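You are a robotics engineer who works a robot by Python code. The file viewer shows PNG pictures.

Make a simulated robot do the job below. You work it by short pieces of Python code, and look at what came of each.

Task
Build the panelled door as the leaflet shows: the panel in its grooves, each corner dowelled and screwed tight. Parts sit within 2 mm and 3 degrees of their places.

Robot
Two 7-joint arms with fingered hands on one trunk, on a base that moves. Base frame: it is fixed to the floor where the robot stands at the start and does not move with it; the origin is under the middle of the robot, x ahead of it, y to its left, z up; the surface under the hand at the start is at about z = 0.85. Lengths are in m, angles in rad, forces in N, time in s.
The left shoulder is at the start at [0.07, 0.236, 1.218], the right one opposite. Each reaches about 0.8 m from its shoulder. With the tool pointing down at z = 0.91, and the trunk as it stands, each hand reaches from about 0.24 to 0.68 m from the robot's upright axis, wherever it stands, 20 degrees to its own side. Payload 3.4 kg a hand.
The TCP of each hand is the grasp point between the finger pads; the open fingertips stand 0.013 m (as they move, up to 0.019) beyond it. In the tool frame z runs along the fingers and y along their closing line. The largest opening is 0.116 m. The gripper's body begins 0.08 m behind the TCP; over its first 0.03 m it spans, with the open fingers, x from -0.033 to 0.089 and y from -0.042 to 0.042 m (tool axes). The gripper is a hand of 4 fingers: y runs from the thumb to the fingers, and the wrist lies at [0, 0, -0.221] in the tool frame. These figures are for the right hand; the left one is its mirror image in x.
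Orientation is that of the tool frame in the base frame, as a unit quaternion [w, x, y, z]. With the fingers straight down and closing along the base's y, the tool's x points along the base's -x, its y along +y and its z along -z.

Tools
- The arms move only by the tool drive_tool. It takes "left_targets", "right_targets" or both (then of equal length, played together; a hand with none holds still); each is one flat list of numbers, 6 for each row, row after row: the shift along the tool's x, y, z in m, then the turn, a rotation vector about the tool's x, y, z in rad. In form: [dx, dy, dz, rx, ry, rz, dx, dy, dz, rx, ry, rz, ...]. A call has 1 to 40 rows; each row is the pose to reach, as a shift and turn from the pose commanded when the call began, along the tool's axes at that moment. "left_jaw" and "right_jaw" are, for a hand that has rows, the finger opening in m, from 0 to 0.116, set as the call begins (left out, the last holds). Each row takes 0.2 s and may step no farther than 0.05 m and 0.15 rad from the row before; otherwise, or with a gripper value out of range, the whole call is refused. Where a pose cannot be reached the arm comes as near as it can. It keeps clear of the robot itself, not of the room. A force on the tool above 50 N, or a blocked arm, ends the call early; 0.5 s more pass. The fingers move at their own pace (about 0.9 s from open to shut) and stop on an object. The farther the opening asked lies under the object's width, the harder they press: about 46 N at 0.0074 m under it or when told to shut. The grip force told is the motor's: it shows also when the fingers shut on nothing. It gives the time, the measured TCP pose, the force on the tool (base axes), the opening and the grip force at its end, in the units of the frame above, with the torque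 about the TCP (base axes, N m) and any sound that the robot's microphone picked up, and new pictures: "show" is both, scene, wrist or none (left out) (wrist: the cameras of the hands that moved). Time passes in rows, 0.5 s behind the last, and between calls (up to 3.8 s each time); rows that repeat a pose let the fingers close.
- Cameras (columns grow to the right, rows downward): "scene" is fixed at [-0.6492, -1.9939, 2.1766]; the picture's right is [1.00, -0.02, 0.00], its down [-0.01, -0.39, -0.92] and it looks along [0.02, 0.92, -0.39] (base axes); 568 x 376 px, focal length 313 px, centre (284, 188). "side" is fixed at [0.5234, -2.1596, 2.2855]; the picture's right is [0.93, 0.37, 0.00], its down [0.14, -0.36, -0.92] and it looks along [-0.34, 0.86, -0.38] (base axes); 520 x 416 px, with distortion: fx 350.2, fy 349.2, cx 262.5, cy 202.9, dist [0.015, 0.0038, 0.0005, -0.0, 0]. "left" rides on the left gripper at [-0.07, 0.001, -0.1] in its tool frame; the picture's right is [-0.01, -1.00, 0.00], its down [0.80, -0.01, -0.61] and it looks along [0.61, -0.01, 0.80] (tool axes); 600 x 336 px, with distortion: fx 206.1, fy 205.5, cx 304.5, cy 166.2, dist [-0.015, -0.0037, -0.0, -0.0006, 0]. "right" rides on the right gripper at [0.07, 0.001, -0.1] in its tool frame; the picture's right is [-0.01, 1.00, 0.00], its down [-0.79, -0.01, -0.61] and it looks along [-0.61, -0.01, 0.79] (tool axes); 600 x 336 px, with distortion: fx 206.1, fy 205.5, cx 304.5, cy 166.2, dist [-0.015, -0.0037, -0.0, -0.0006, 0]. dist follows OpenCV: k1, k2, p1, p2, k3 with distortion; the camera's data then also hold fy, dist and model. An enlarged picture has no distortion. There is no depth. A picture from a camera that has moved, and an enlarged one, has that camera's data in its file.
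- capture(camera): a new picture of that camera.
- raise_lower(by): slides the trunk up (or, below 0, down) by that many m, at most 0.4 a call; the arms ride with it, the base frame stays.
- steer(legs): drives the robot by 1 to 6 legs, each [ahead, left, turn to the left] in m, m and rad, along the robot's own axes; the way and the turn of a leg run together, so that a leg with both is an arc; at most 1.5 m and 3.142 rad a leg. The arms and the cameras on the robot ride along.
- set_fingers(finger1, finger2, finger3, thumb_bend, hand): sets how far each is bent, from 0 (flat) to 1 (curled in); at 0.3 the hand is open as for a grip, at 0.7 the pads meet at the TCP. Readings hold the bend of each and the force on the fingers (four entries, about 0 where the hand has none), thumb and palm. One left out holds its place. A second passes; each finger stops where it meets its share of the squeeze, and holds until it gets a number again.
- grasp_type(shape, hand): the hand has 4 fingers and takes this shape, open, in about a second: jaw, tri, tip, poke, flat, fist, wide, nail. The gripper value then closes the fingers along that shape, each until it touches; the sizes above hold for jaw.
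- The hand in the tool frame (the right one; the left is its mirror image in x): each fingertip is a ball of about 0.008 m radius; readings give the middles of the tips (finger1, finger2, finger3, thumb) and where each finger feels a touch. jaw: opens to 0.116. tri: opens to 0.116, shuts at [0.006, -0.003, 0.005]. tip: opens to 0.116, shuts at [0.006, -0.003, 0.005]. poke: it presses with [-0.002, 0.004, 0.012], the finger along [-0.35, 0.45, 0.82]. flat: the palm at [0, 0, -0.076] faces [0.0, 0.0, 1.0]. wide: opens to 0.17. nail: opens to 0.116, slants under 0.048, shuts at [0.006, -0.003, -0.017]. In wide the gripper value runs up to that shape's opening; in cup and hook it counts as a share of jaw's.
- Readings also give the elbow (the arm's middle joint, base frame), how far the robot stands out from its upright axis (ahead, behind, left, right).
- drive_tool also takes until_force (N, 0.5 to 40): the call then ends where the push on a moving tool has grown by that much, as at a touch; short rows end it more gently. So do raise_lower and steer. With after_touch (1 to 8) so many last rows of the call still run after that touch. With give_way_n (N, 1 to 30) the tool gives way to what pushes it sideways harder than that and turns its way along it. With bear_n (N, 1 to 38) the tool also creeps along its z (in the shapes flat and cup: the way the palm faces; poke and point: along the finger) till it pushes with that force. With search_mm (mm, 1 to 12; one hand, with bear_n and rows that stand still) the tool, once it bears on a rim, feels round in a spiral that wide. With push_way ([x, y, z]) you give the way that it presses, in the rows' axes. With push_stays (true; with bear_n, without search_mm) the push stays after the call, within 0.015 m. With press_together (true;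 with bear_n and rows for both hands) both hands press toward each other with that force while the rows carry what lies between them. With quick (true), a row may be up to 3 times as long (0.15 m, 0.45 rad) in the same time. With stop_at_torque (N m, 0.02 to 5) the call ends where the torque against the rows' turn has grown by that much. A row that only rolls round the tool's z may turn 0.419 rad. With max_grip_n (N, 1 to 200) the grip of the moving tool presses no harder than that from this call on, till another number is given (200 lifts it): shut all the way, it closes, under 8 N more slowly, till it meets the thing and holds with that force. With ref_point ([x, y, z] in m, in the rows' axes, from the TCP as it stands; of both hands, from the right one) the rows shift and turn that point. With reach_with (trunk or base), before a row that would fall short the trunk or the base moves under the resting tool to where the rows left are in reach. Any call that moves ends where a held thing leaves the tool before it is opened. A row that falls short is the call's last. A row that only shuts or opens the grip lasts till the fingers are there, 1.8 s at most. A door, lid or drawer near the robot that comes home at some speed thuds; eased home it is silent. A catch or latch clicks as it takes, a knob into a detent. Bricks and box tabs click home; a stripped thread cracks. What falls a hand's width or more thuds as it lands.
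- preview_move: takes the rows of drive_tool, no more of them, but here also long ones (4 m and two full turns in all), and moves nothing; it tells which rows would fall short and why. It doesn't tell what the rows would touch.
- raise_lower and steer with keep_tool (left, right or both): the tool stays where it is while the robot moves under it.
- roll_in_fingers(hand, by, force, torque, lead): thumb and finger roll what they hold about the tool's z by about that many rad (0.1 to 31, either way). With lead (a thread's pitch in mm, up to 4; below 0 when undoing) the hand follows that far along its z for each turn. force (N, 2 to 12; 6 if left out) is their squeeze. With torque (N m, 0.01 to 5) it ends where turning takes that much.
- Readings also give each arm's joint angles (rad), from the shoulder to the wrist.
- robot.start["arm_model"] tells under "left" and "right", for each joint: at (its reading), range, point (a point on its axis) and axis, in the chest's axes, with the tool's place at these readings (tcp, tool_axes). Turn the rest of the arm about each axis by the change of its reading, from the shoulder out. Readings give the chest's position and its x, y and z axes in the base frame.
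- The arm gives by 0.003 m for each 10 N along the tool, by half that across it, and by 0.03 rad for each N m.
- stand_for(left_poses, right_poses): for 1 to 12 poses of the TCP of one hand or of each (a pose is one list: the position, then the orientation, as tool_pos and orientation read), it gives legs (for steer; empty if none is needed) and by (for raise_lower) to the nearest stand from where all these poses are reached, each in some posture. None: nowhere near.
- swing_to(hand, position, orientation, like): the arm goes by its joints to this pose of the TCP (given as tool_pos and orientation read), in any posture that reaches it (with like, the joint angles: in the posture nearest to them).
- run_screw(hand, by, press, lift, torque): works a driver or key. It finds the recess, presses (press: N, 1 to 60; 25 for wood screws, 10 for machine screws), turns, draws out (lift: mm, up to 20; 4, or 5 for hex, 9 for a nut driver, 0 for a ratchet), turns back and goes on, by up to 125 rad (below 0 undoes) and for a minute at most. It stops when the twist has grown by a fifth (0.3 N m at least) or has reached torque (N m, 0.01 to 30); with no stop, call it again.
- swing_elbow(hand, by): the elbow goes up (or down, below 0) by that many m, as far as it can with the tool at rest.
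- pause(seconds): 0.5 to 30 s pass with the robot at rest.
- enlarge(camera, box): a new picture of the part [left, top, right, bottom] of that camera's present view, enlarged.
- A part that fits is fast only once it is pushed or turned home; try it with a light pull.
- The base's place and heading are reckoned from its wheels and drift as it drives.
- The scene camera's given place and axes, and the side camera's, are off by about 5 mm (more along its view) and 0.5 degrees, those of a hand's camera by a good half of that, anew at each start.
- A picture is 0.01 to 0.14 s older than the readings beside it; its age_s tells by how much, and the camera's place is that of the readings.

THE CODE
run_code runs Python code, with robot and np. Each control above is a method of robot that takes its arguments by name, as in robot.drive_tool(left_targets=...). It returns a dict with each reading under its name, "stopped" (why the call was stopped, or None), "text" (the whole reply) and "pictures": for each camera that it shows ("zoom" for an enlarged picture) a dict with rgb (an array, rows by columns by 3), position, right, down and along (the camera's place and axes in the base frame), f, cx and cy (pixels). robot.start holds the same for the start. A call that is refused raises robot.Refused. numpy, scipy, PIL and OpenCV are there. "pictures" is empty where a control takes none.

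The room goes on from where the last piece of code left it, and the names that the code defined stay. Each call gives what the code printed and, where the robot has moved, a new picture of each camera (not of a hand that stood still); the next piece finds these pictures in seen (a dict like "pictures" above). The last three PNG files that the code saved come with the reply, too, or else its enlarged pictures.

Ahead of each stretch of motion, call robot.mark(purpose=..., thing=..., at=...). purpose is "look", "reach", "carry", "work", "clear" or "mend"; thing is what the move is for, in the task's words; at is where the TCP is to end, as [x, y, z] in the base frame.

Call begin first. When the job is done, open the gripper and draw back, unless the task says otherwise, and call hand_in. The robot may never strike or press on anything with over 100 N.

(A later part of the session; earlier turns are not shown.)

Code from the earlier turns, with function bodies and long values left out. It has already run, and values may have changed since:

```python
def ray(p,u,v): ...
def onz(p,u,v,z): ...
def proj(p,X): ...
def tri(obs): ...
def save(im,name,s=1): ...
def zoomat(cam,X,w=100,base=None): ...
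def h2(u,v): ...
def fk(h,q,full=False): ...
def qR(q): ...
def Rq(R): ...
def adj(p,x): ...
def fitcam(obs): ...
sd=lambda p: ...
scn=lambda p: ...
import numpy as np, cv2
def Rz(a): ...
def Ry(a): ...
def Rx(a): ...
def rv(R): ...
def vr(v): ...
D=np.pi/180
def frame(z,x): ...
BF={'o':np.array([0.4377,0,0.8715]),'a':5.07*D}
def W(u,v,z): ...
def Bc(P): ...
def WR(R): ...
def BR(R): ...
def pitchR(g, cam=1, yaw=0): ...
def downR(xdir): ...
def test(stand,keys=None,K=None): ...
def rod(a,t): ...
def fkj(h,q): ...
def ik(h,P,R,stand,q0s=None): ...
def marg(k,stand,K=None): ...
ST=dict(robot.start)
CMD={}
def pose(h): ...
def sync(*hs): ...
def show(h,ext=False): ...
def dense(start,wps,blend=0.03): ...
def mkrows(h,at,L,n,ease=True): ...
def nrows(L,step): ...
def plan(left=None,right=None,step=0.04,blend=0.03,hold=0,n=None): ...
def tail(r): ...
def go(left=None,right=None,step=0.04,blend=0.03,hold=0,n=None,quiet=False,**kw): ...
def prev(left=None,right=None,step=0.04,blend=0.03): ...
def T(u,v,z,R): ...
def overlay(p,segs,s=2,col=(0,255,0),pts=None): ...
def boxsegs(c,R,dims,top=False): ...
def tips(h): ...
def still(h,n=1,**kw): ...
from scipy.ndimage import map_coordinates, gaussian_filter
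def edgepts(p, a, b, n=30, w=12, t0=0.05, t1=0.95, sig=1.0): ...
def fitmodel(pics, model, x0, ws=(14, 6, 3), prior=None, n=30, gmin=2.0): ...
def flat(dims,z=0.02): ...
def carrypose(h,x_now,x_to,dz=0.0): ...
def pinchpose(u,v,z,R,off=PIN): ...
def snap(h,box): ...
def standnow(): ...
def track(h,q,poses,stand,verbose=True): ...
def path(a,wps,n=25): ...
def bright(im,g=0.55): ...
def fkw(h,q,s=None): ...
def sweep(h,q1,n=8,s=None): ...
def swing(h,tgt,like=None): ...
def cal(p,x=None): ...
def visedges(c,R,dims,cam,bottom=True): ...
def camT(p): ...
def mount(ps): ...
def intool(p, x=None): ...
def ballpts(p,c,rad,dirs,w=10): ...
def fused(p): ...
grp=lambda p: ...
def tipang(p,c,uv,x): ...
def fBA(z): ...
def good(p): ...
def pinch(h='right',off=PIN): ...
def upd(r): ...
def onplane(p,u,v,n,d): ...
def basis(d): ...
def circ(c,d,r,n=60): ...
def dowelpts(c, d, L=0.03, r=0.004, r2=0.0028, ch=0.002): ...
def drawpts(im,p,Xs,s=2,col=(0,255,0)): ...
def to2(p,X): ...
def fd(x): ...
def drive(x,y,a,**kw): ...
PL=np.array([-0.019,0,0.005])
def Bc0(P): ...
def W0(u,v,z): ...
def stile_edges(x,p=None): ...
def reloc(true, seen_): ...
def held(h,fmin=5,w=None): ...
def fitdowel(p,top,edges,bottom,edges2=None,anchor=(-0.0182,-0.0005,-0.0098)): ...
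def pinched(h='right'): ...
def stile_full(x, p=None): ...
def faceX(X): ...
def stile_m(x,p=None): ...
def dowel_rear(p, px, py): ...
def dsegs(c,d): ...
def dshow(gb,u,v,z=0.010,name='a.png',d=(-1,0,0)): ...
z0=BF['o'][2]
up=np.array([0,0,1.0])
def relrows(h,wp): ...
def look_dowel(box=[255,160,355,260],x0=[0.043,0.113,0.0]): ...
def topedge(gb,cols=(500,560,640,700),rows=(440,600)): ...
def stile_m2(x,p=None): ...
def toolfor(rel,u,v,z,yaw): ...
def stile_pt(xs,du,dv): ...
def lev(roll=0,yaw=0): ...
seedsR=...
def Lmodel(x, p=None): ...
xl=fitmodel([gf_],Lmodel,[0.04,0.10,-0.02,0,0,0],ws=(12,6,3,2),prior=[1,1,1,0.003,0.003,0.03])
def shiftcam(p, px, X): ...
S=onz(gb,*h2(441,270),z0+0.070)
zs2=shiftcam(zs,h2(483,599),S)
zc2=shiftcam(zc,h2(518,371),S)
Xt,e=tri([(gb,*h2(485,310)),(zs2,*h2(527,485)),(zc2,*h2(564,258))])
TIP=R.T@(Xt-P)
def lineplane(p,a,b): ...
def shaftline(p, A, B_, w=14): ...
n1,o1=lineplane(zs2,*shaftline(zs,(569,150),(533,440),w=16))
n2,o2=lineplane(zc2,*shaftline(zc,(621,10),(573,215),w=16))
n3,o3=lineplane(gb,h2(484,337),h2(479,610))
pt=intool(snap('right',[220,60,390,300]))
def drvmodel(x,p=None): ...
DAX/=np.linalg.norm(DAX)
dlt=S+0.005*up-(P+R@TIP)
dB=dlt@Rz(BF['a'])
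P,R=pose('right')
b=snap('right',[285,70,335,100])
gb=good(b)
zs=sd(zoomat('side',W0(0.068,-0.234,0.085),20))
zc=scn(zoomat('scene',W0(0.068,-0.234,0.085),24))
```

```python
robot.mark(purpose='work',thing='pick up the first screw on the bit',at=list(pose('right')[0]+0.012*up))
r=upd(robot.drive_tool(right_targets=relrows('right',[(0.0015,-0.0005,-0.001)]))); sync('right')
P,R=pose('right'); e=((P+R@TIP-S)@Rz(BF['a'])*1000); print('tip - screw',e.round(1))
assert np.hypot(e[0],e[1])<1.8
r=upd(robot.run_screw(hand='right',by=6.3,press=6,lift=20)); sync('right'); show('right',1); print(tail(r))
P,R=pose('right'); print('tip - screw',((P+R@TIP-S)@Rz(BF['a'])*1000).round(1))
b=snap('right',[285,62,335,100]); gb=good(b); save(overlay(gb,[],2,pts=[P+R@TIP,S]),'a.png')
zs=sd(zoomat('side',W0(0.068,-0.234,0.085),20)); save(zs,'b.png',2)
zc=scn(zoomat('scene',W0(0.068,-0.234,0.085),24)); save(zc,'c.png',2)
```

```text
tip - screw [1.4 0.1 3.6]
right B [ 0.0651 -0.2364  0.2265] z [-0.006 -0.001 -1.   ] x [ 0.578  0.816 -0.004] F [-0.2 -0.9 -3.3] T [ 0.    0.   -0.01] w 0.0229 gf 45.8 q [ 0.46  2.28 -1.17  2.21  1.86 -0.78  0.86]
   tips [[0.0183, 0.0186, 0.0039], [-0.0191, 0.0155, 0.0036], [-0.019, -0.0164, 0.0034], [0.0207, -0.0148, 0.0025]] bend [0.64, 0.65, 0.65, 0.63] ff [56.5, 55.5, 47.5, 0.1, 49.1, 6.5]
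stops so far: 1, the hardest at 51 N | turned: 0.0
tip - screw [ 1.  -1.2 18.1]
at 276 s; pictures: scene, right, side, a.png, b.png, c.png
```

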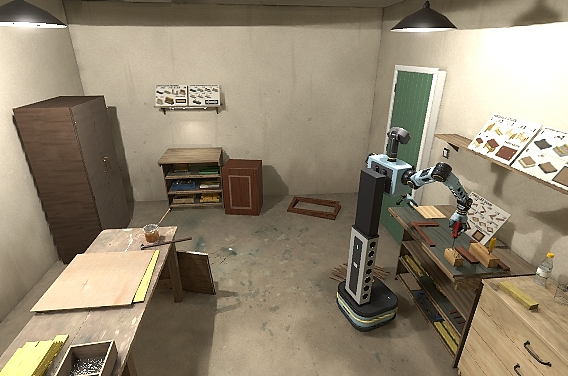

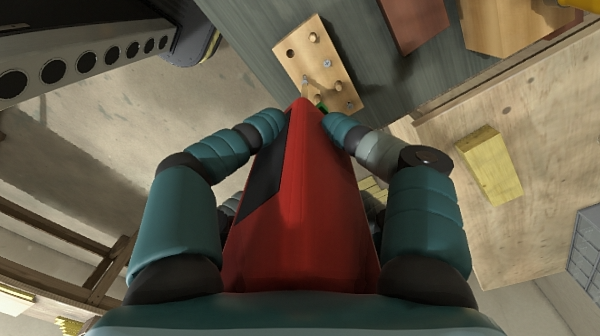

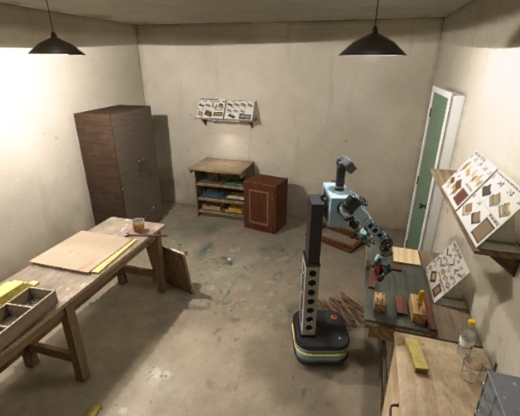

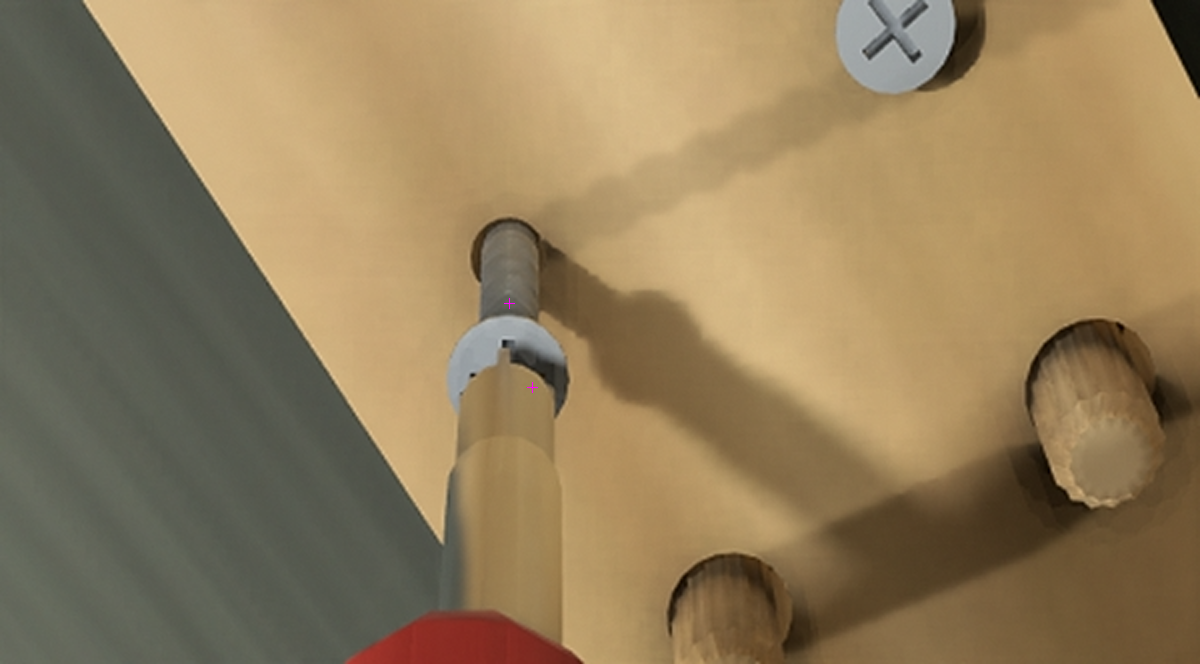

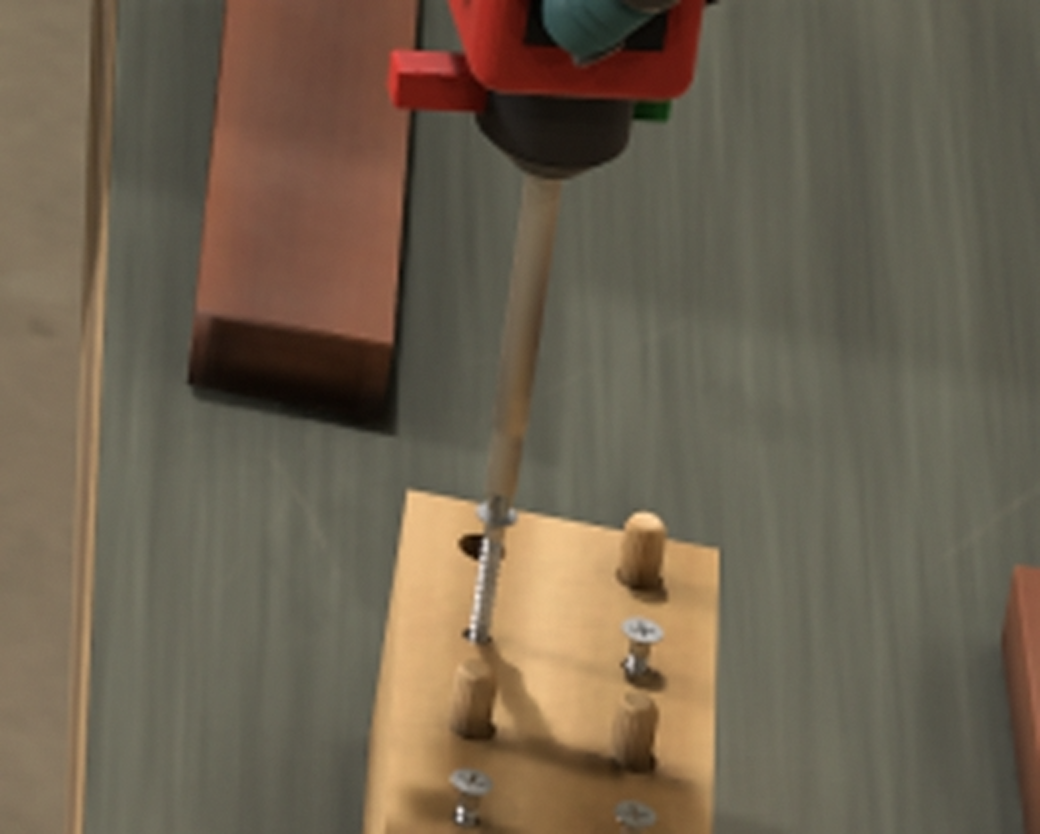

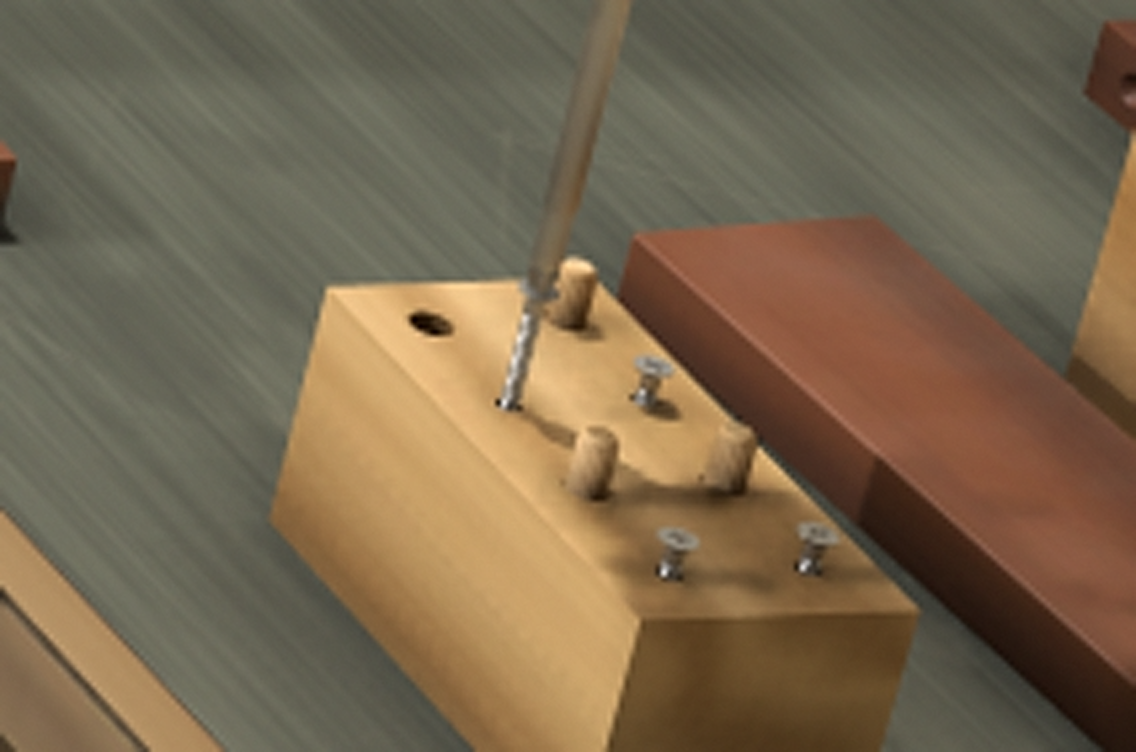

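```python
robot.mark(purpose='carry',thing='first screw to the left corner',at=list(W(-0.19,0.2576,0.01)))
r=upd(robot.drive_tool(right_targets=relrows('right',[(0,0,0.008*(i+1)) for i in range(7)]))); sync('right'); show('right',1)
zs=sd(zoomat('side',W0(0.068,-0.234,0.12),32)); save(zs,'b.png',2)
zc=scn(zoomat('scene',W0(0.068,-0.234,0.12),40)); save(zc,'c.png',2)
b=snap('right',[285,55,335,100]); gb=good(b); save(gb,'a.png',2)
qR=np.array(ST['right_joint angles']); qL=np.array(ST['left_joint angles'])
for st in [(-0.02,0.24,-28*D,1.28),(-0.04,0.25,-30*D,1.28),(0.0,0.24,-25*D,1.28)]:
    print(st)
    for roll in (0,):
        a=ik('right',*T(-0.195,0.2576,0.01,lev(roll)),st,seedsR)[0]; b_=ik('right',*T(-0.11,0.2576,0.01,lev(roll)),st,[a[2]])[0]; print(' R',a[:3],b_[:3])
    sh=(st[0],st[1],st[2],1.3826); p0=carrypose('left',standnow(),st)
    tg=pinchpose(0.275,0.25,0.11,pitchR(8*D,1),PL)
    q=track('left',qL,path(p0,[tg]),sh)
    q=track('left',q,path((tg[0]-0.1*up,tg[1]),[pinchpose(0.25,0.25,0.0105,pitchR(8*D,1),PL)]),st)
```

```text
right B [ 0.0642 -0.2336  0.2812] z [-0.006 -0.001 -1.   ] x [ 0.578  0.816 -0.004] F [ 0.2  0.8 -4.2] T [-0.    0.05 -0.02] w 0.0229 gf 45.7 q [ 0.55  2.41 -1.1   2.24  2.   -0.93  0.78]
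   tips [[0.0183, 0.0186, 0.0039], [-0.0191, 0.0155, 0.0036], [-0.019, -0.0164, 0.0034], [0.0207, -0.0147, 0.002]] bend [0.64, 0.65, 0.65, 0.63] ff [56.4, 55.7, 47.6, 0.0, 49.6, 6.3]
(-0.02, 0.24, -0.4886921905584123, 1.28)
 R (True, 0.68, array([-0.26,  0.28, -1.39,  1.51,  1.07,  0.94,  0.46])) (True, 0.52, array([-0.06,  0.12, -1.41,  1.37,  1.25,  0.88,  0.43]))
Traceback (most recent call last):
  File "code136", line 11, in <module>
    sh=(st[0],st[1],st[2],1.3826); p0=carrypose('left',standnow(),st)
                                      ~~~~~~~~~^^^^^^^^^^^^^^^^^^^^^^
  File "code25", line 2, in carrypose
    P,R=pose(h); Rr=Rz(x_to[2]-x_now[2]); c0=W(x_now[0],x_now[1],0); c1=W(x_to[0],x_to[1],0)
        ~~~~^^^
  File "code18", line 2, in pose
    def pose(h): return np.array(ST[h+'_tool_pos']),qR(ST[h+'_orientation'])
                                                    ~~^^^^^^^^^^^^^^^^^^^^^^
TypeError: 'numpy.ndarray' object is not callable
at 277 s; pictures: scene, right, side, b.png, c.png, a.png
```

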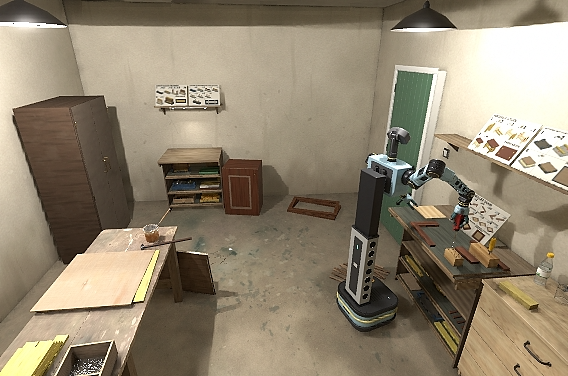

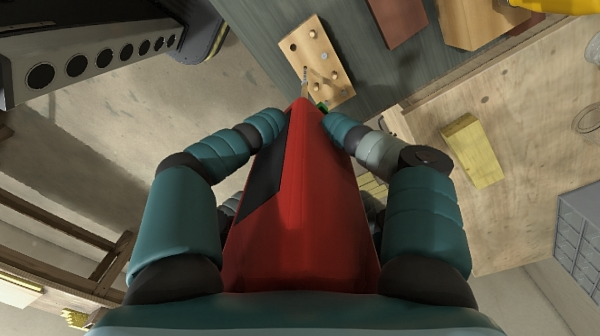

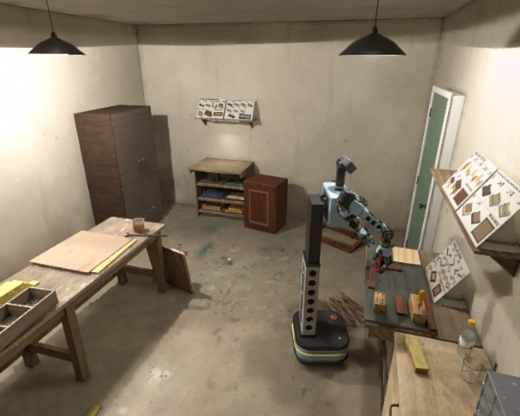

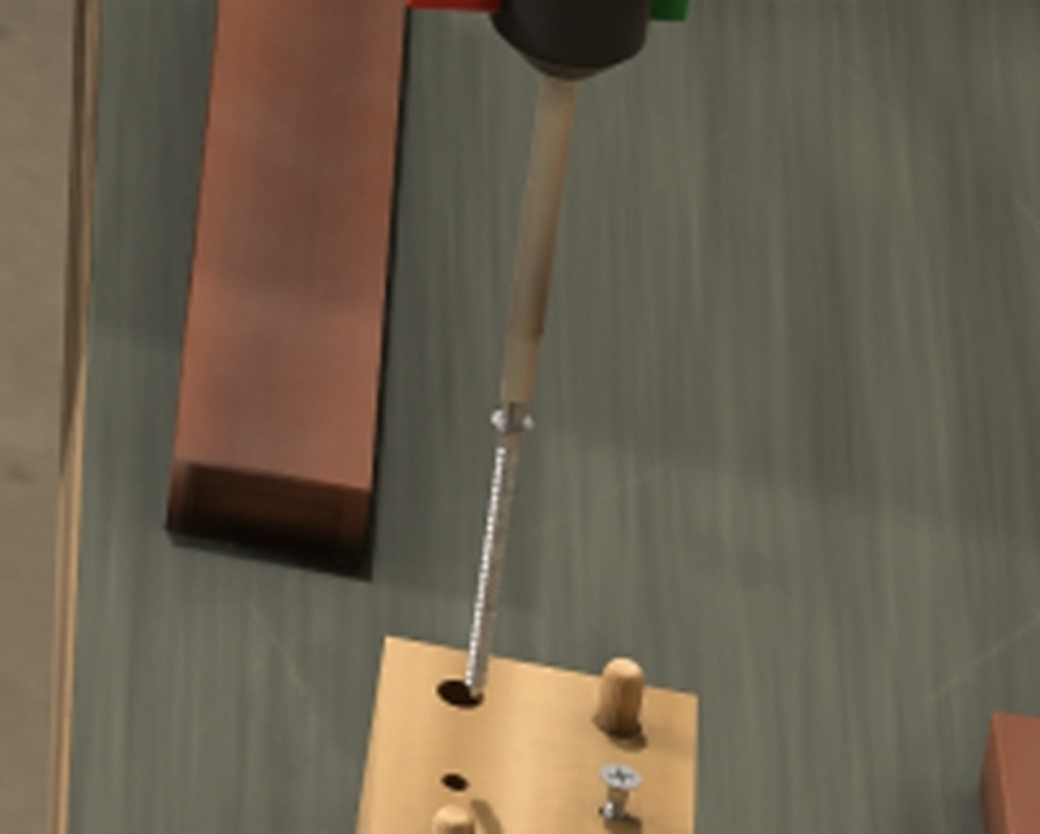

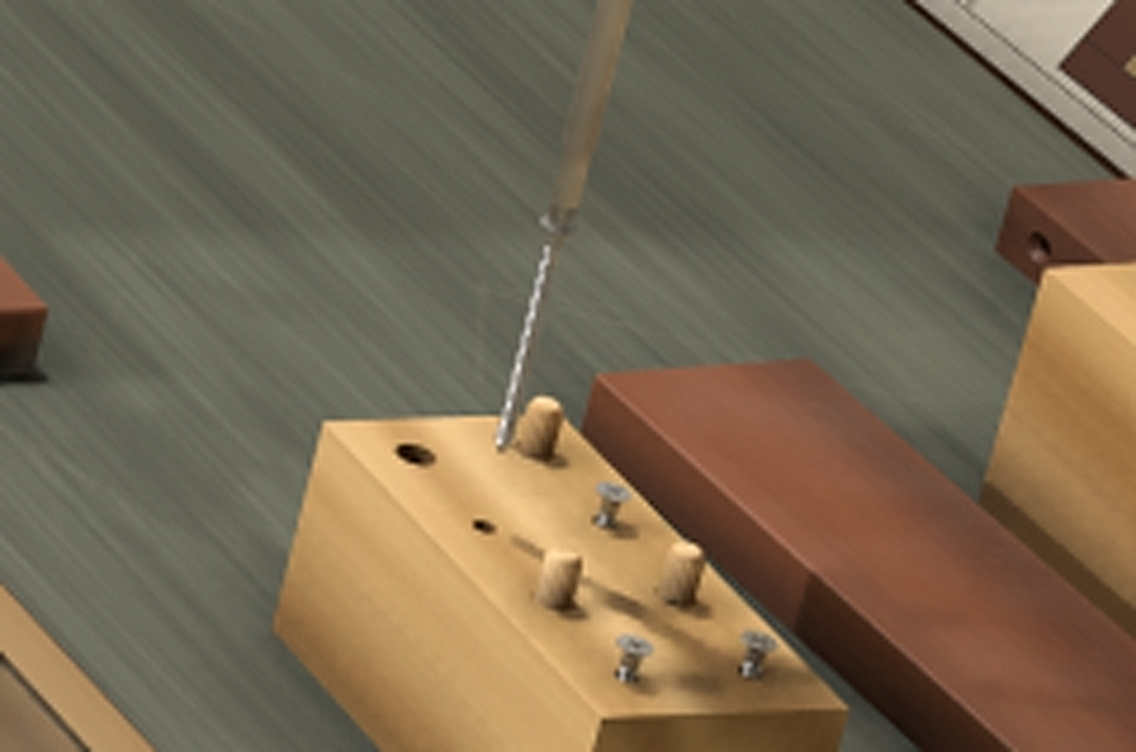

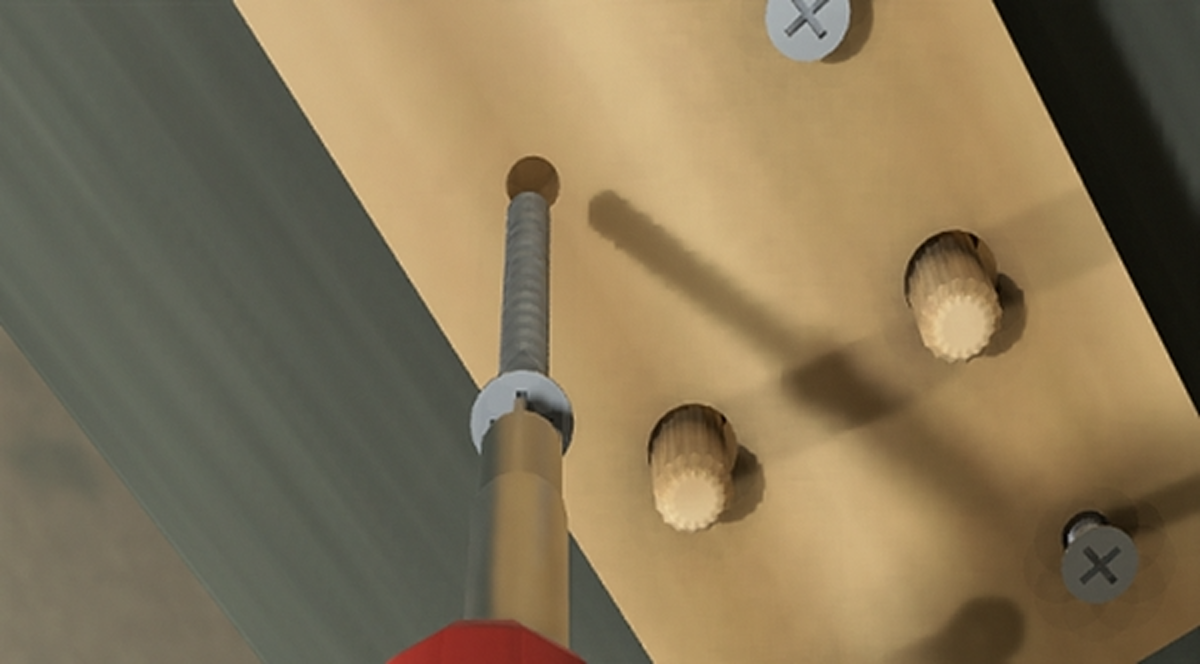

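```python
from scipy.spatial.transform import Rotation as _Rot
def qR(q): return _Rot.from_quat([q[1],q[2],q[3],q[0]]).as_matrix()
print(np.allclose(pose('right')[1],CMD['right'][1]))
Hh=onz(gb,*h2(533,183),z0+0.0609); print('hole',Bc(Hh))
zs2=shiftcam(zs,h2(455,781),Hh); zc2=shiftcam(zc,h2(484,526),Hh); P,R=pose('right')
Xh,e=tri([(gb,*h2(522,421)),(zs2,*h2(512,420)),(zc2,*h2(558,223))]); print('head',Bc(Xh),np.round(e,4),R.T@(Xh-P))
Xp,e=tri([(gb,*h2(528,203)),(zs2,*h2(474,698)),(zc2,*h2(501,450))]); print('point',Bc(Xp),np.round(e,4),R.T@(Xp-P),np.linalg.norm(Xp-Xh))
SHEAD=R.T@(Xh-P); SPT=R.T@(Xp-P)
jR=np.array(ST['right_joint angles']); jL=np.array(ST['left_joint angles'])
def ride(h,s0,s1):
    P,R=pose(h); Rr=Rz(s1[2]-s0[2]); return np.array([s1[0],s1[1],s1[3]])+Rr@(P-np.array([s0[0],s0[1],s0[3]])),Rr@R
for st in [(-0.02,0.24,-28*D,1.28),(-0.05,0.25,-30*D,1.28),(0.0,0.24,-25*D,1.28)]:
    print(st)
    a=ik('right',*T(-0.195,0.2576,0.01,lev(0)),st,seedsR)[0]; b_=ik('right',*T(-0.11,0.2576,0.01,lev(0)),st,[a[2]])[0]; print(' R',a[:3],b_[:3])
    sh=(st[0],st[1],st[2],1.3826); p0=ride('left',standnow(),sh)
    tg=pinchpose(0.275,0.25,0.11,pitchR(8*D,1),PL)
    q=track('left',jL,path(p0,[tg]),sh)
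    q=track('left',q,path((tg[0]-0.1*up,tg[1]),[pinchpose(0.25,0.25,0.0105,pitchR(8*D,1),PL)]),st)
```

```text
True
hole [ 0.0685 -0.2312  0.0609]
head [ 0.069  -0.2297  0.1456] [0.0002 0.0002 0.0001] [0.0065 0.0022 0.1356]
point [ 0.0699 -0.229   0.0804] [0.0003 0.0007 0.0006] [0.0078 0.0029 0.2008] 0.06520249742546916
(-0.02, 0.24, -0.4886921905584123, 1.28)
 R (True, 0.68, array([-0.26,  0.28, -1.39,  1.51,  1.07,  0.94,  0.46])) (True, 0.52, array([-0.06,  0.12, -1.41,  1.37,  1.25,  0.88,  0.43]))
  end q [ 1.19  0.54 -1.39  0.61  1.3  -1.19 -0.88] worst err 0.02 min margin 0.22
  end q [ 1.16  0.67 -1.4   0.9   1.26 -1.21 -0.72] worst err 0.0 min margin 0.61
(-0.05, 0.25, -0.5235987755982988, 1.28)
 R (True, 0.66, array([-0.2 ,  0.25, -1.36,  1.5 ,  1.09,  0.85,  0.47])) (True, 0.48, array([ 0.03,  0.08, -1.42,  1.32,  1.31,  0.84,  0.44]))
  end q [ 1.23  0.36 -1.35  0.21  1.34 -1.13 -1.09] worst err 2.27 min margin 0.17
  end q [ 1.18  0.56 -1.34  0.62  1.27 -1.2  -0.87] worst err 1.91 min margin 0.17
(0.0, 0.24, -0.4363323129985824, 1.28)
 R (True, 0.72, array([-0.27,  0.32, -1.43,  1.53,  1.09,  1.03,  0.45])) (True, 0.57, array([-0.12,  0.17, -1.39,  1.42,  1.22,  0.93,  0.42]))
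  end q [ 1.18  0.52 -1.4   0.72  1.27 -1.2  -0.8 ] worst err 0.01 min margin 0.23
  end q [ 1.16  0.64 -1.41  0.97  1.24 -1.23 -0.66] worst err 0.0 min margin 0.71
at 277 s; pictures: none, as the robot has not moved
```

```python
def equiv(tgt,st):
    s0=standnow(); Rr=Rz(s0[2]-st[2]); return np.array([s0[0],s0[1],s0[3]])+Rr@(tgt[0]-np.array([st[0],st[1],st[3]])),Rr@tgt[1]
def teststand(st,left=None,right=None):
    kw={}
    for h,L in (('left',left),('right',right)):
        if L: kw[h+'_poses']=[[float(a) for a in e[0]]+list(Rq(e[1])) for e in (equiv(t,st) for t in L)]
    r=robot.stand_for(**kw); return r.get('legs'),r.get('by')
for st in [(-0.02,0.24,-28*D,1.28),(0.0,0.24,-25*D,1.28),(0.0,0.25,-35*D,1.28),(-0.02,0.25,-38*D,1.28)]:
    print(st)
    for u in (-0.19,-0.22,-0.25,-0.28): print('  ',u,teststand(st,right=[T(u,0.2576,0.005,lev(0))]))
    print('   L',teststand(st,left=[pinchpose(0.27,0.25,0.0105,pitchR(8*D,1),PL),pinchpose(0.27,0.25,0.11,pitchR(8*D,1),PL)]))
```

```text
(-0.02, 0.24, -0.4886921905584123, 1.28)
   -0.19 ([], 0.0)
   -0.22 ([], 0.0)
   -0.25 ([], 0.0)
   -0.28 ([[-0.075, 0.0, 0.0]], 0.0)
   L ([[0.15, -0.075, 0.0]], 0.0)
(0.0, 0.24, -0.4363323129985824, 1.28)
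   -0.19 ([], 0.0)
   -0.22 ([], 0.0)
   -0.25 ([[-0.075, 0.0, 0.0]], 0.0)
   -0.28 ([[-0.075, 0.0, 0.0]], 0.0)
   L ([[0.15, -0.075, 0.0]], 0.0)
(0.0, 0.25, -0.6108652381980153, 1.28)
   -0.19 ([], 0.0)
   -0.22 ([], 0.0)
   -0.25 ([[-0.075, 0.0, 0.0]], 0.0)
   -0.28 ([[-0.075, 0.0, 0.0]], 0.0)
   L ([[0.0, 0.0, -0.262]], -0.1)
(-0.02, 0.25, -0.6632251157578453, 1.28)
   -0.19 ([], 0.0)
   -0.22 ([], 0.0)
   -0.25 ([], 0.0)
   -0.28 ([[-0.075, 0.0, 0.0]], 0.0)
   L ([[0.15, -0.075, 0.0]], 0.0)
at 277 s; pictures: scene, side
```

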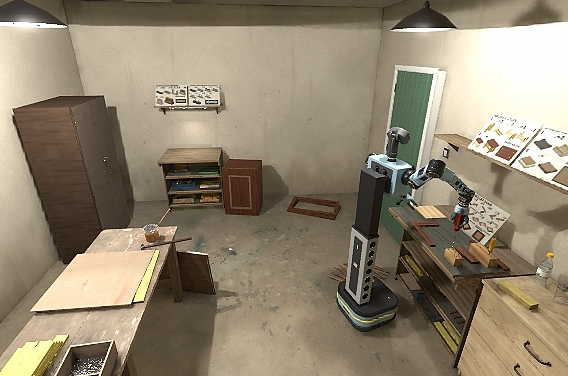

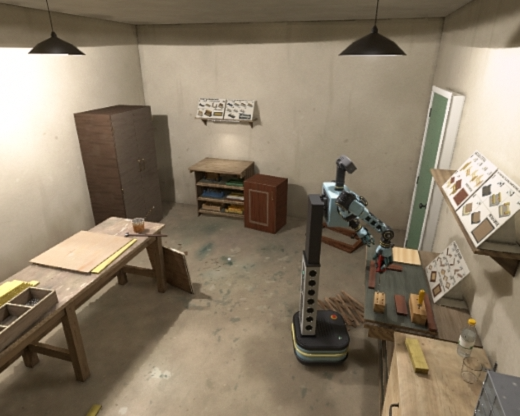

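```python
for st in [(0.0,0.24,-25*D,1.28),(0.01,0.24,-35*D,1.26),(0.01,0.24,-45*D,1.26),(0.02,0.22,-38*D,1.25)]:
    print(st,'R',teststand(st,right=[T(-0.205,0.2576,0.005,lev(0)),T(-0.10,0.2576,0.005,lev(0))]),ik('right',*T(-0.11,0.2576,0.01,lev(0)),st,seedsR)[0][:3])
    for g in (8,18):
        for u,z in ((0.25,0.0105),(0.275,0.0105),(0.27,0.06)):
            tg=pinchpose(u,0.25,z,pitchR(g*D,1),PL)
            print('   L',g,u,z,teststand(st,left=[tg]),ik('left',*tg,st,[np.array([1.16,0.64,-1.41,0.97,1.24,-1.23,-0.66])])[0][:3])
```

```text
(0.0, 0.24, -0.4363323129985824, 1.28) R ([], -0.1) (True, 0.56, array([-0.18,  0.15, -1.32,  1.42,  1.14,  0.88,  0.44]))
   L 8 0.25 0.0105 ([[0.0, 0.0, -0.262]], -0.1) (True, 0.78, array([ 1.17,  0.64, -1.42,  0.97,  1.24, -1.23, -0.66]))
   L 8 0.275 0.0105 ([[0.15, -0.075, 0.0]], 0.0) (True, 0.7, array([ 1.18,  0.53, -1.37,  0.74,  1.25, -1.22, -0.8 ]))
   L 8 0.27 0.06 ([[0.15, -0.075, 0.0]], 0.0) (True, 0.72, array([ 1.3 ,  0.64, -1.48,  0.93,  1.33, -1.29, -0.71]))
   L 18 0.25 0.0105 ([[0.0, 0.0, -0.262]], 0.0) (True, 0.83, array([ 1.09,  0.74, -1.37,  1.23,  0.99, -1.18, -0.45]))
   L 18 0.275 0.0105 ([[0.0, 0.0, -0.262]], -0.1) (True, 0.85, array([ 1.1 ,  0.67, -1.34,  1.06,  1.01, -1.16, -0.56]))
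   L 18 0.27 0.06 ([[0.0, 0.0, -0.262]], 0.0) (True, 0.78, array([ 1.23,  0.75, -1.44,  1.21,  1.1 , -1.23, -0.5 ]))
(0.01, 0.24, -0.6108652381980153, 1.26) R ([], -0.1) (True, 0.56, array([-0.22,  0.15, -1.32,  1.5 ,  1.06,  0.71,  0.43]))
   L 8 0.25 0.0105 ([], -0.1) (True, 0.78, array([ 1.12,  1.04, -1.41,  1.35,  1.27, -1.23, -0.51]))
   L 8 0.275 0.0105 ([[0.0, 0.0, -0.262]], 0.0) (True, 0.78, array([ 1.14,  0.98, -1.4 ,  1.2 ,  1.3 , -1.23, -0.6 ]))
   L 8 0.27 0.06 ([[0.0, 0.0, -0.262]], 0.0) (True, 0.7, array([ 1.29,  1.05, -1.49,  1.32,  1.36, -1.3 , -0.56]))
   L 18 0.25 0.0105 ([], 0.0) (True, 0.82, array([ 1.03,  1.11, -1.35,  1.54,  1.03, -1.19, -0.32]))
   L 18 0.275 0.0105 ([], -0.1) (True, 0.84, array([ 1.04,  1.06, -1.33,  1.42,  1.06, -1.17, -0.41]))
   L 18 0.27 0.06 ([], 0.0) (True, 0.76, array([ 1.2 ,  1.13, -1.42,  1.53,  1.13, -1.25, -0.39]))
(0.01, 0.24, -0.7853981633974483, 1.26) R ([], -0.1) (True, 0.53, array([-0.17,  0.13, -1.4 ,  1.46,  1.01,  0.6 ,  0.48]))
   L 8 0.25 0.0105 ([], 0.0) (True, 0.84, array([ 0.89,  1.35, -1.24,  1.53,  1.31, -1.16, -0.46]))
   L 8 0.275 0.0105 ([], -0.1) (True, 0.84, array([ 0.94,  1.3 , -1.26,  1.39,  1.34, -1.17, -0.55]))
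   L 8 0.27 0.06 ([], 0.0) (True, 0.74, array([ 1.1 ,  1.38, -1.33,  1.5 ,  1.38, -1.27, -0.53]))
   L 18 0.25 0.0105 ([], 0.0) (True, 0.81, array([ 0.74,  1.41, -1.14,  1.7 ,  1.07, -1.1 , -0.25]))
   L 18 0.275 0.0105 ([], 0.0) (True, 0.91, array([ 0.79,  1.37, -1.16,  1.59,  1.1 , -1.09, -0.34]))
   L 18 0.27 0.06 ([], 0.0) (True, 0.82, array([ 0.93,  1.45, -1.21,  1.69,  1.16, -1.19, -0.35]))
(0.02, 0.22, -0.6632251157578453, 1.25) R ([], 0.0) (True, 0.53, array([-0.22,  0.13, -1.39,  1.49,  1.08,  0.71,  0.37]))
   L 8 0.25 0.0105 ([], 0.0) (True, 0.79, array([ 1.05,  1.23, -1.36,  1.51,  1.29, -1.22, -0.48]))
   L 8 0.275 0.0105 ([], -0.1) (True, 0.79, array([ 1.08,  1.17, -1.36,  1.37,  1.31, -1.22, -0.57]))
   L 8 0.27 0.06 ([], 0.0) (True, 0.7, array([ 1.25,  1.24, -1.45,  1.47,  1.36, -1.31, -0.55]))
   L 18 0.25 0.0105 ([], 0.0) (True, 0.83, array([ 0.93,  1.29, -1.28,  1.69,  1.05, -1.17, -0.3 ]))
   L 18 0.275 0.0105 ([], 0.0) (True, 0.85, array([ 0.96,  1.25, -1.28,  1.57,  1.08, -1.16, -0.38]))
   L 18 0.27 0.06 ([], 0.0) (True, 0.76, array([ 1.13,  1.31, -1.35,  1.67,  1.14, -1.25, -0.38]))
at 277 s; pictures: scene, side
```

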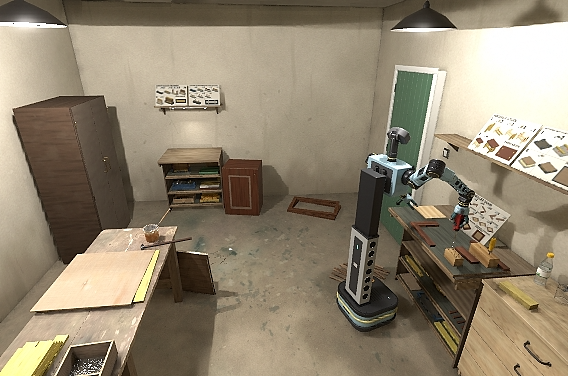

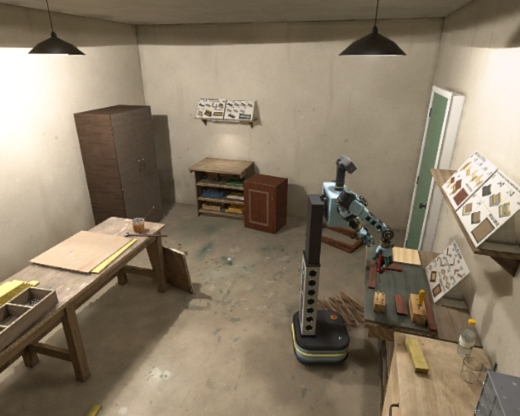

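```python
SS=(0.015,0.225,-36*D,1.25)
def sweep2(h,q0,q1,s,n=10,tip=0.2):
    for t in np.linspace(0,1,n+1):
        P,R,ps=fkw(h,q0*(1-t)+np.array(q1)*t,s); print(round(t,2),'tcp',Bc(P).round(3),'tip',Bc(P+R[:,2]*tip).round(3),'x',BR(R)[:,0].round(2),'elbow',Bc(ps[3]).round(2),'wrist',Bc(P-R[:,2]*0.221).round(2))
tgR=T(-0.20,0.245,0.04,lev(0))
a=ik('right',*tgR,SS,seedsR)[0]; print(a[:3]); print('base in bench',Bc(np.array([SS[0],SS[1],0.9])))
sweep2('right',jR,a[2],SS)
sh=(SS[0],SS[1],SS[2],1.3826); p0=ride('left',standnow(),sh); print(Bc(p0[0]))
tg=pinchpose(0.268,0.25,0.165,pitchR(10*D,1),PL)
q=track('left',jL,path(p0,[tg]),sh)
q=track('left',q,path((tg[0]-0.13*up,tg[1]),[pinchpose(0.25,0.25,0.0105,pitchR(10*D,1),PL)]),SS)
```

```text
(True, 0.71, array([-0.3 ,  0.42, -1.48,  1.8 ,  1.12,  0.83,  0.27]))
base in bench [-0.4001  0.2642  0.0285]
0.0 tcp [-0.562 -0.256  0.149] tip [-0.563 -0.256 -0.051] x [ 1.   -0.07 -0.  ] elbow [-0.7  -0.05  0.54] wrist [-0.56 -0.26  0.37]
0.1 tcp [-0.522 -0.259  0.088] tip [-0.502 -0.255 -0.111] x [0.99 0.08 0.1 ] elbow [-0.7  -0.1   0.51] wrist [-0.54 -0.26  0.31]
0.2 tcp [-0.48  -0.241  0.027] tip [-0.436 -0.231 -0.168] x [0.96 0.19 0.22] elbow [-0.69 -0.13  0.47] wrist [-0.53 -0.25  0.24]
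0.3 tcp [-0.437 -0.204 -0.028] tip [-0.368 -0.183 -0.215] x [0.89 0.28 0.36] elbow [-0.69 -0.16  0.42] wrist [-0.51 -0.23  0.18]
0.4 tcp [-0.395 -0.15  -0.073] tip [-0.3   -0.118 -0.246] x [0.8  0.33 0.5 ] elbow [-0.68 -0.17  0.37] wrist [-0.5  -0.19  0.12]
0.5 tcp [-0.355 -0.083 -0.102] tip [-0.234 -0.04  -0.256] x [0.69 0.34 0.64] elbow [-0.67 -0.17  0.31] wrist [-0.49 -0.13  0.07]
0.6 tcp [-0.317 -0.008 -0.113] tip [-0.172  0.043 -0.241] x [0.57 0.31 0.76] elbow [-0.66 -0.15  0.26] wrist [-0.48 -0.06  0.03]
0.7 tcp [-0.282  0.068 -0.103] tip [-0.116  0.121 -0.201] x [0.43 0.25 0.87] elbow [-0.65 -0.12  0.21] wrist [-0.47  0.01  0.01]
0.8 tcp [-0.25   0.14  -0.073] tip [-0.067  0.185 -0.138] x [0.29 0.18 0.94] elbow [-0.64 -0.08  0.17] wrist [-0.45  0.09 -0.  ]
0.9 tcp [-0.223  0.2   -0.024] tip [-0.027  0.228 -0.056] x [0.15 0.09 0.99] elbow [-0.63 -0.03  0.14] wrist [-0.44  0.17  0.01]
1.0 tcp [-0.2    0.244  0.037] tip [0.    0.244 0.036] x [0.01 0.01 1.  ] elbow [-0.62  0.03  0.13] wrist [-0.42  0.24  0.04]
[-0.1897  0.0295  0.1801]
  end q [ 1.19  1.15 -1.43  1.42  1.29 -1.25 -0.52] worst err 0.01 min margin 0.11
  end q [ 1.13  1.16 -1.44  1.48  1.26 -1.21 -0.46] worst err 0.0 min margin 0.75
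at 277 s; pictures: none, as the robot has not moved
```

```python
robot.mark(purpose='carry',thing='first screw to the left corner',at=list(W(-0.19,0.2576,0.01)))
r=drive(*SS[:3]); show('right',1); show('left'); print(ST['chest position'])
b=snap('right',[285,55,335,100]); gb=good(b); save(overlay(intool(b),[],2,pts=[SHEAD,SPT]),'a.png')
```

```text
base [0.015, 0.2255, -0.645] stopped None stops so far: 1, the hardest at 51 N
right B [-0.5705 -0.2566  0.2808] z [-0.005  0.007 -1.   ] x [ 0.997 -0.081 -0.006] F [ 0.3  0.5 -4.1] T [-0.01 -0.02  0.04] w 0.0228 gf 46.5 q [ 0.55  2.41 -1.1   2.24  2.   -0.93  0.78]
   tips [[0.0184, 0.0169, 0.0045], [-0.0191, 0.0155, 0.0036], [-0.019, -0.0164, 0.0034], [0.0207, -0.0147, 0.002]] bend [0.64, 0.65, 0.65, 0.63] ff [56.0, 55.8, 45.8, 0.1, 48.2, 6.5]
left B [-0.193   0.0269  0.1823] z [ 0.358 -0.606 -0.71 ] x [ 0.359 -0.613  0.704] F [-0.1  0.5 -0.1] T [-0.02 -0.01 -0.03] w 0.0289 gf 0.1 q [ 1.02  0.28 -1.93  2.27  0.07 -1.73  0.17]
[0.0157, 0.2213, 1.3846]
at 281 s; pictures: scene, right, left, side, a.png
```

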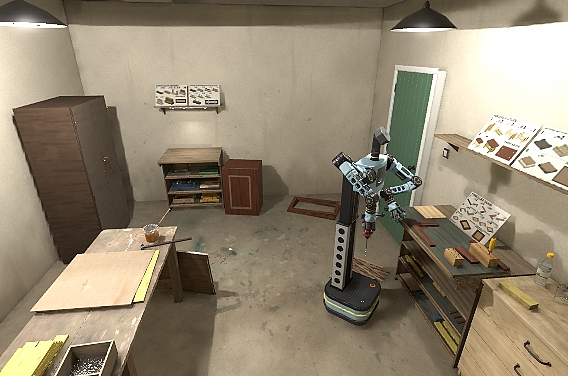

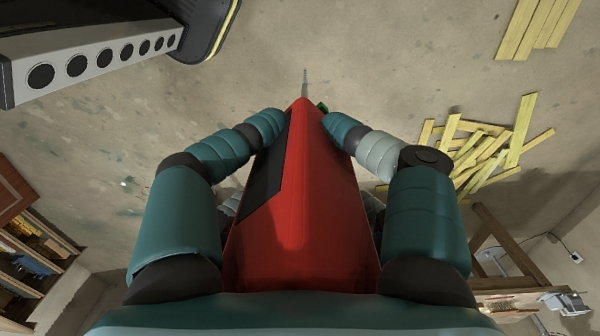

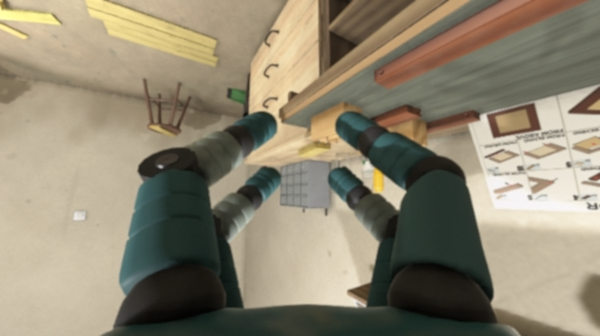

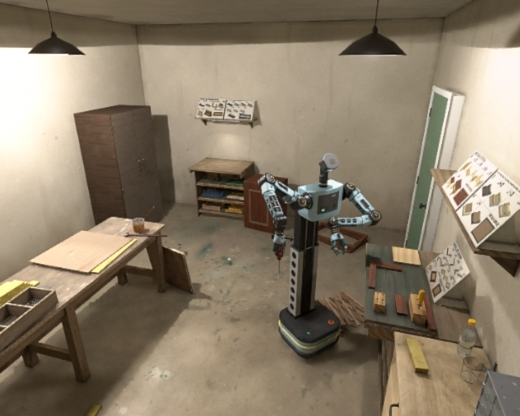

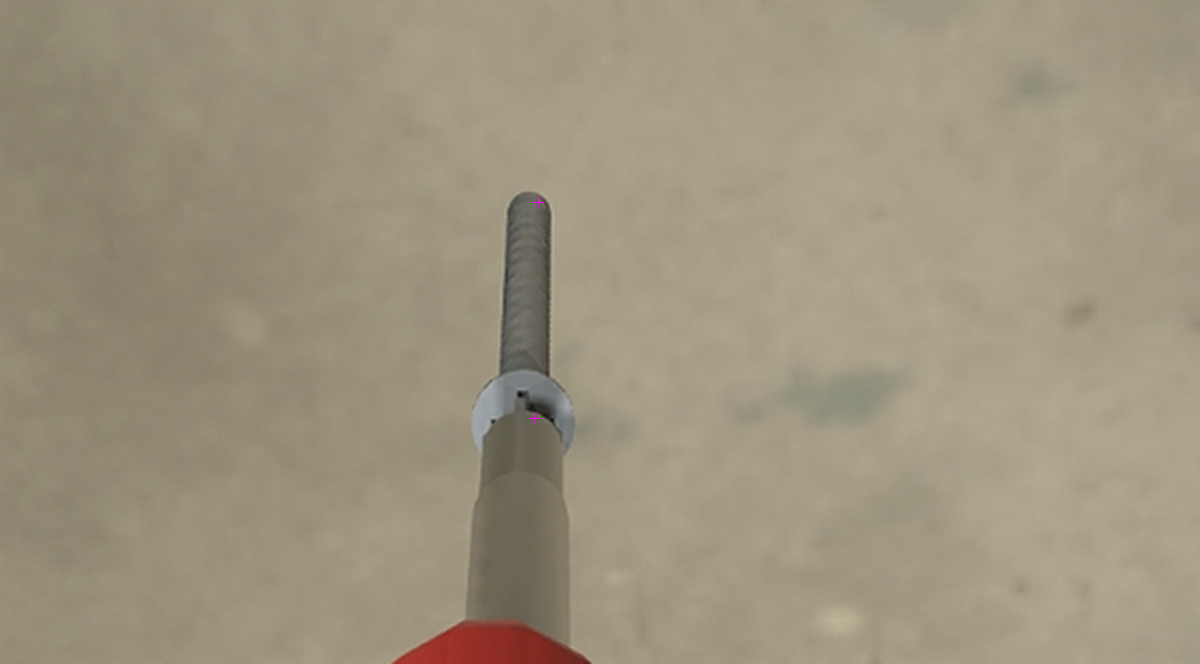

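```python
s0=standnow(); dz=s0[3]-SS[3]; print(s0,dz)
jR=np.array(ST['right_joint angles']); jL=np.array(ST['left_joint angles'])
tgR=T(-0.205,0.25,0.03+dz,lev(0)); q1=ik('right',*tgR,s0,[np.array([-0.3,0.42,-1.48,1.8,1.12,0.83,0.27])])[0][2]
def jointpath(h,q0,q1,tgt,n,bump=np.zeros(7),s=None):
    # poses along a joint-space line, with the model's end errors spread over it
    P0,R0=CMD[h]; Pa,Ra,_=fkw(h,q0,s); Pb,Rb,_=fkw(h,q1,s); out=[]
    for i in range(1,n+1):
        t=i/n; t=0.5*t+0.5*(3*t*t-2*t**3); P,R,_=fkw(h,q0*(1-t)+q1*t+bump*4*t*(1-t),s)
        dP=(P0-Pa)*(1-t)+(tgt[0]-Pb)*t; dR=rv(R0@Ra.T)*(1-t)+rv(tgt[1]@Rb.T)*t
        out.append((P+dP,_Rot.from_rotvec(dR).as_matrix()@R))
    return out
def torows(h,poses):
    P0,R0=CMD[h]; rows=np.array([np.r_[R0.T@(P-P0),rv(R0.T@R)] for P,R in poses])
    L=[(P0,R0)]+list(poses); print(h,'max step',max(np.linalg.norm(a[0]-b[0]) for a,b in zip(L,L[1:])).round(3),max(np.linalg.norm(rv(a[1].T@b[1])) for a,b in zip(L,L[1:])).round(3))
    return [float(x) for x in rows.ravel()]
N=26
pr=jointpath('right',jR,q1,tgR,N,bump=np.array([0.15,0,0,0.3,0,0,0]))
for P,R in pr[1::3]: print(Bc(P).round(3),Bc(P+R[:,2]*0.2).round(3))
tgL=pinchpose(0.272,0.25,0.035+dz,pitchR(10*D,1),PL)
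pl=path(CMD['left'],[tgL],18); pl=pl+[pl[-1]]*(N-18)
rowsR=torows('right',pr); rowsL=torows('left',pl)
r=robot.preview_move(left_targets=rowsL,right_targets=rowsR); print(r['text'])
```

```text
(0.015, 0.2255, -0.645, 1.3846) 0.13460000000000005
[-0.536 -0.245  0.252] [-0.522 -0.24   0.053]
[-0.465 -0.209  0.205] [-0.417 -0.191  0.011]
[-0.382 -0.148  0.167] [-0.292 -0.109 -0.007]
[-0.305 -0.07   0.15 ] [-0.175 -0.009  0.011]
[-0.247  0.01   0.148] [-0.085  0.082  0.055]
[-0.213  0.083  0.15 ] [-0.03   0.148  0.101]
[-0.199  0.149  0.153] [-0.005  0.193  0.133]
[-0.199  0.207  0.158] [-0.     0.226  0.153]
[-0.205  0.25   0.165] [-0.005  0.25   0.165]
right max step 0.038 0.106
left max step 0.03 0.066
every row is in reach
left fingertips at the last pose, as now bent (base frame): [[0.688, 0.257, 1.04], [0.726, 0.261, 1.047], [0.721, 0.306, 1.047], [0.684, 0.304, 1.04]]
right fingertips at the last pose, as now bent (base frame): [[0.217, 0.213, 1.054], [0.216, 0.215, 1.016], [0.213, 0.246, 1.016], [0.212, 0.245, 1.056]]
at 281 s; pictures: scene, side
```

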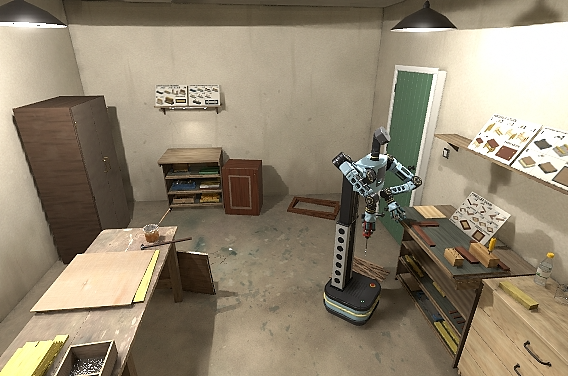

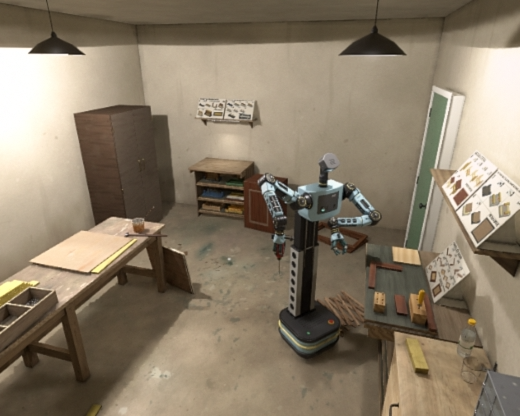

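```python
r=upd(robot.drive_tool(left_targets=rowsL,right_targets=rowsR,left_jaw=0.012)); sync(); show('right',1); show('left'); print(tail(r),ST['chest position'])
b=snap('right',[285,55,335,100]); save(overlay(intool(b),[],2,pts=[SHEAD,SPT]),'a.png')
full=snap('right',[0,0,600,336]); gf_=good(full); save(overlay(gf_,Lmodel(xl),2),'b.png')
```

```text
right B [-0.2043  0.2502  0.1634] z [1.    0.006 0.   ] x [-0.  0.  1.] F [ 1.1 -0.3 -3.3] T [-0.   -0.02  0.01] w 0.0225 gf 45.6 q [-0.39  0.4  -1.39  1.76  0.96  0.77  0.38]
   tips [[0.0184, 0.0169, 0.0045], [-0.0191, 0.0155, 0.0036], [-0.019, -0.0164, 0.0034], [0.0207, -0.0147, 0.002]] bend [0.64, 0.66, 0.65, 0.63] ff [55.4, 60.3, 53.5, 0.0, 58.6, 4.5]
left B [0.2906 0.2506 0.1772] z [ 0.171 -0.007 -0.985] x [ 0.985 -0.004  0.171] F [0.7 0.  0.1] T [-0.03  0.01  0.  ] w 0.0116 gf 0.0 q [ 1.28  1.18 -1.54  1.42  1.34 -1.22 -0.53]
left joints allow a turn about the tool's z of: [2.443, -3.491] | right joints allow a turn about the tool's z of: [2.793, -0.698] | stops so far: 1, the hardest at 51 N [0.0192, 0.2244, 1.3833]
at 287 s; pictures: scene, right, left, side, a.png, b.png
```

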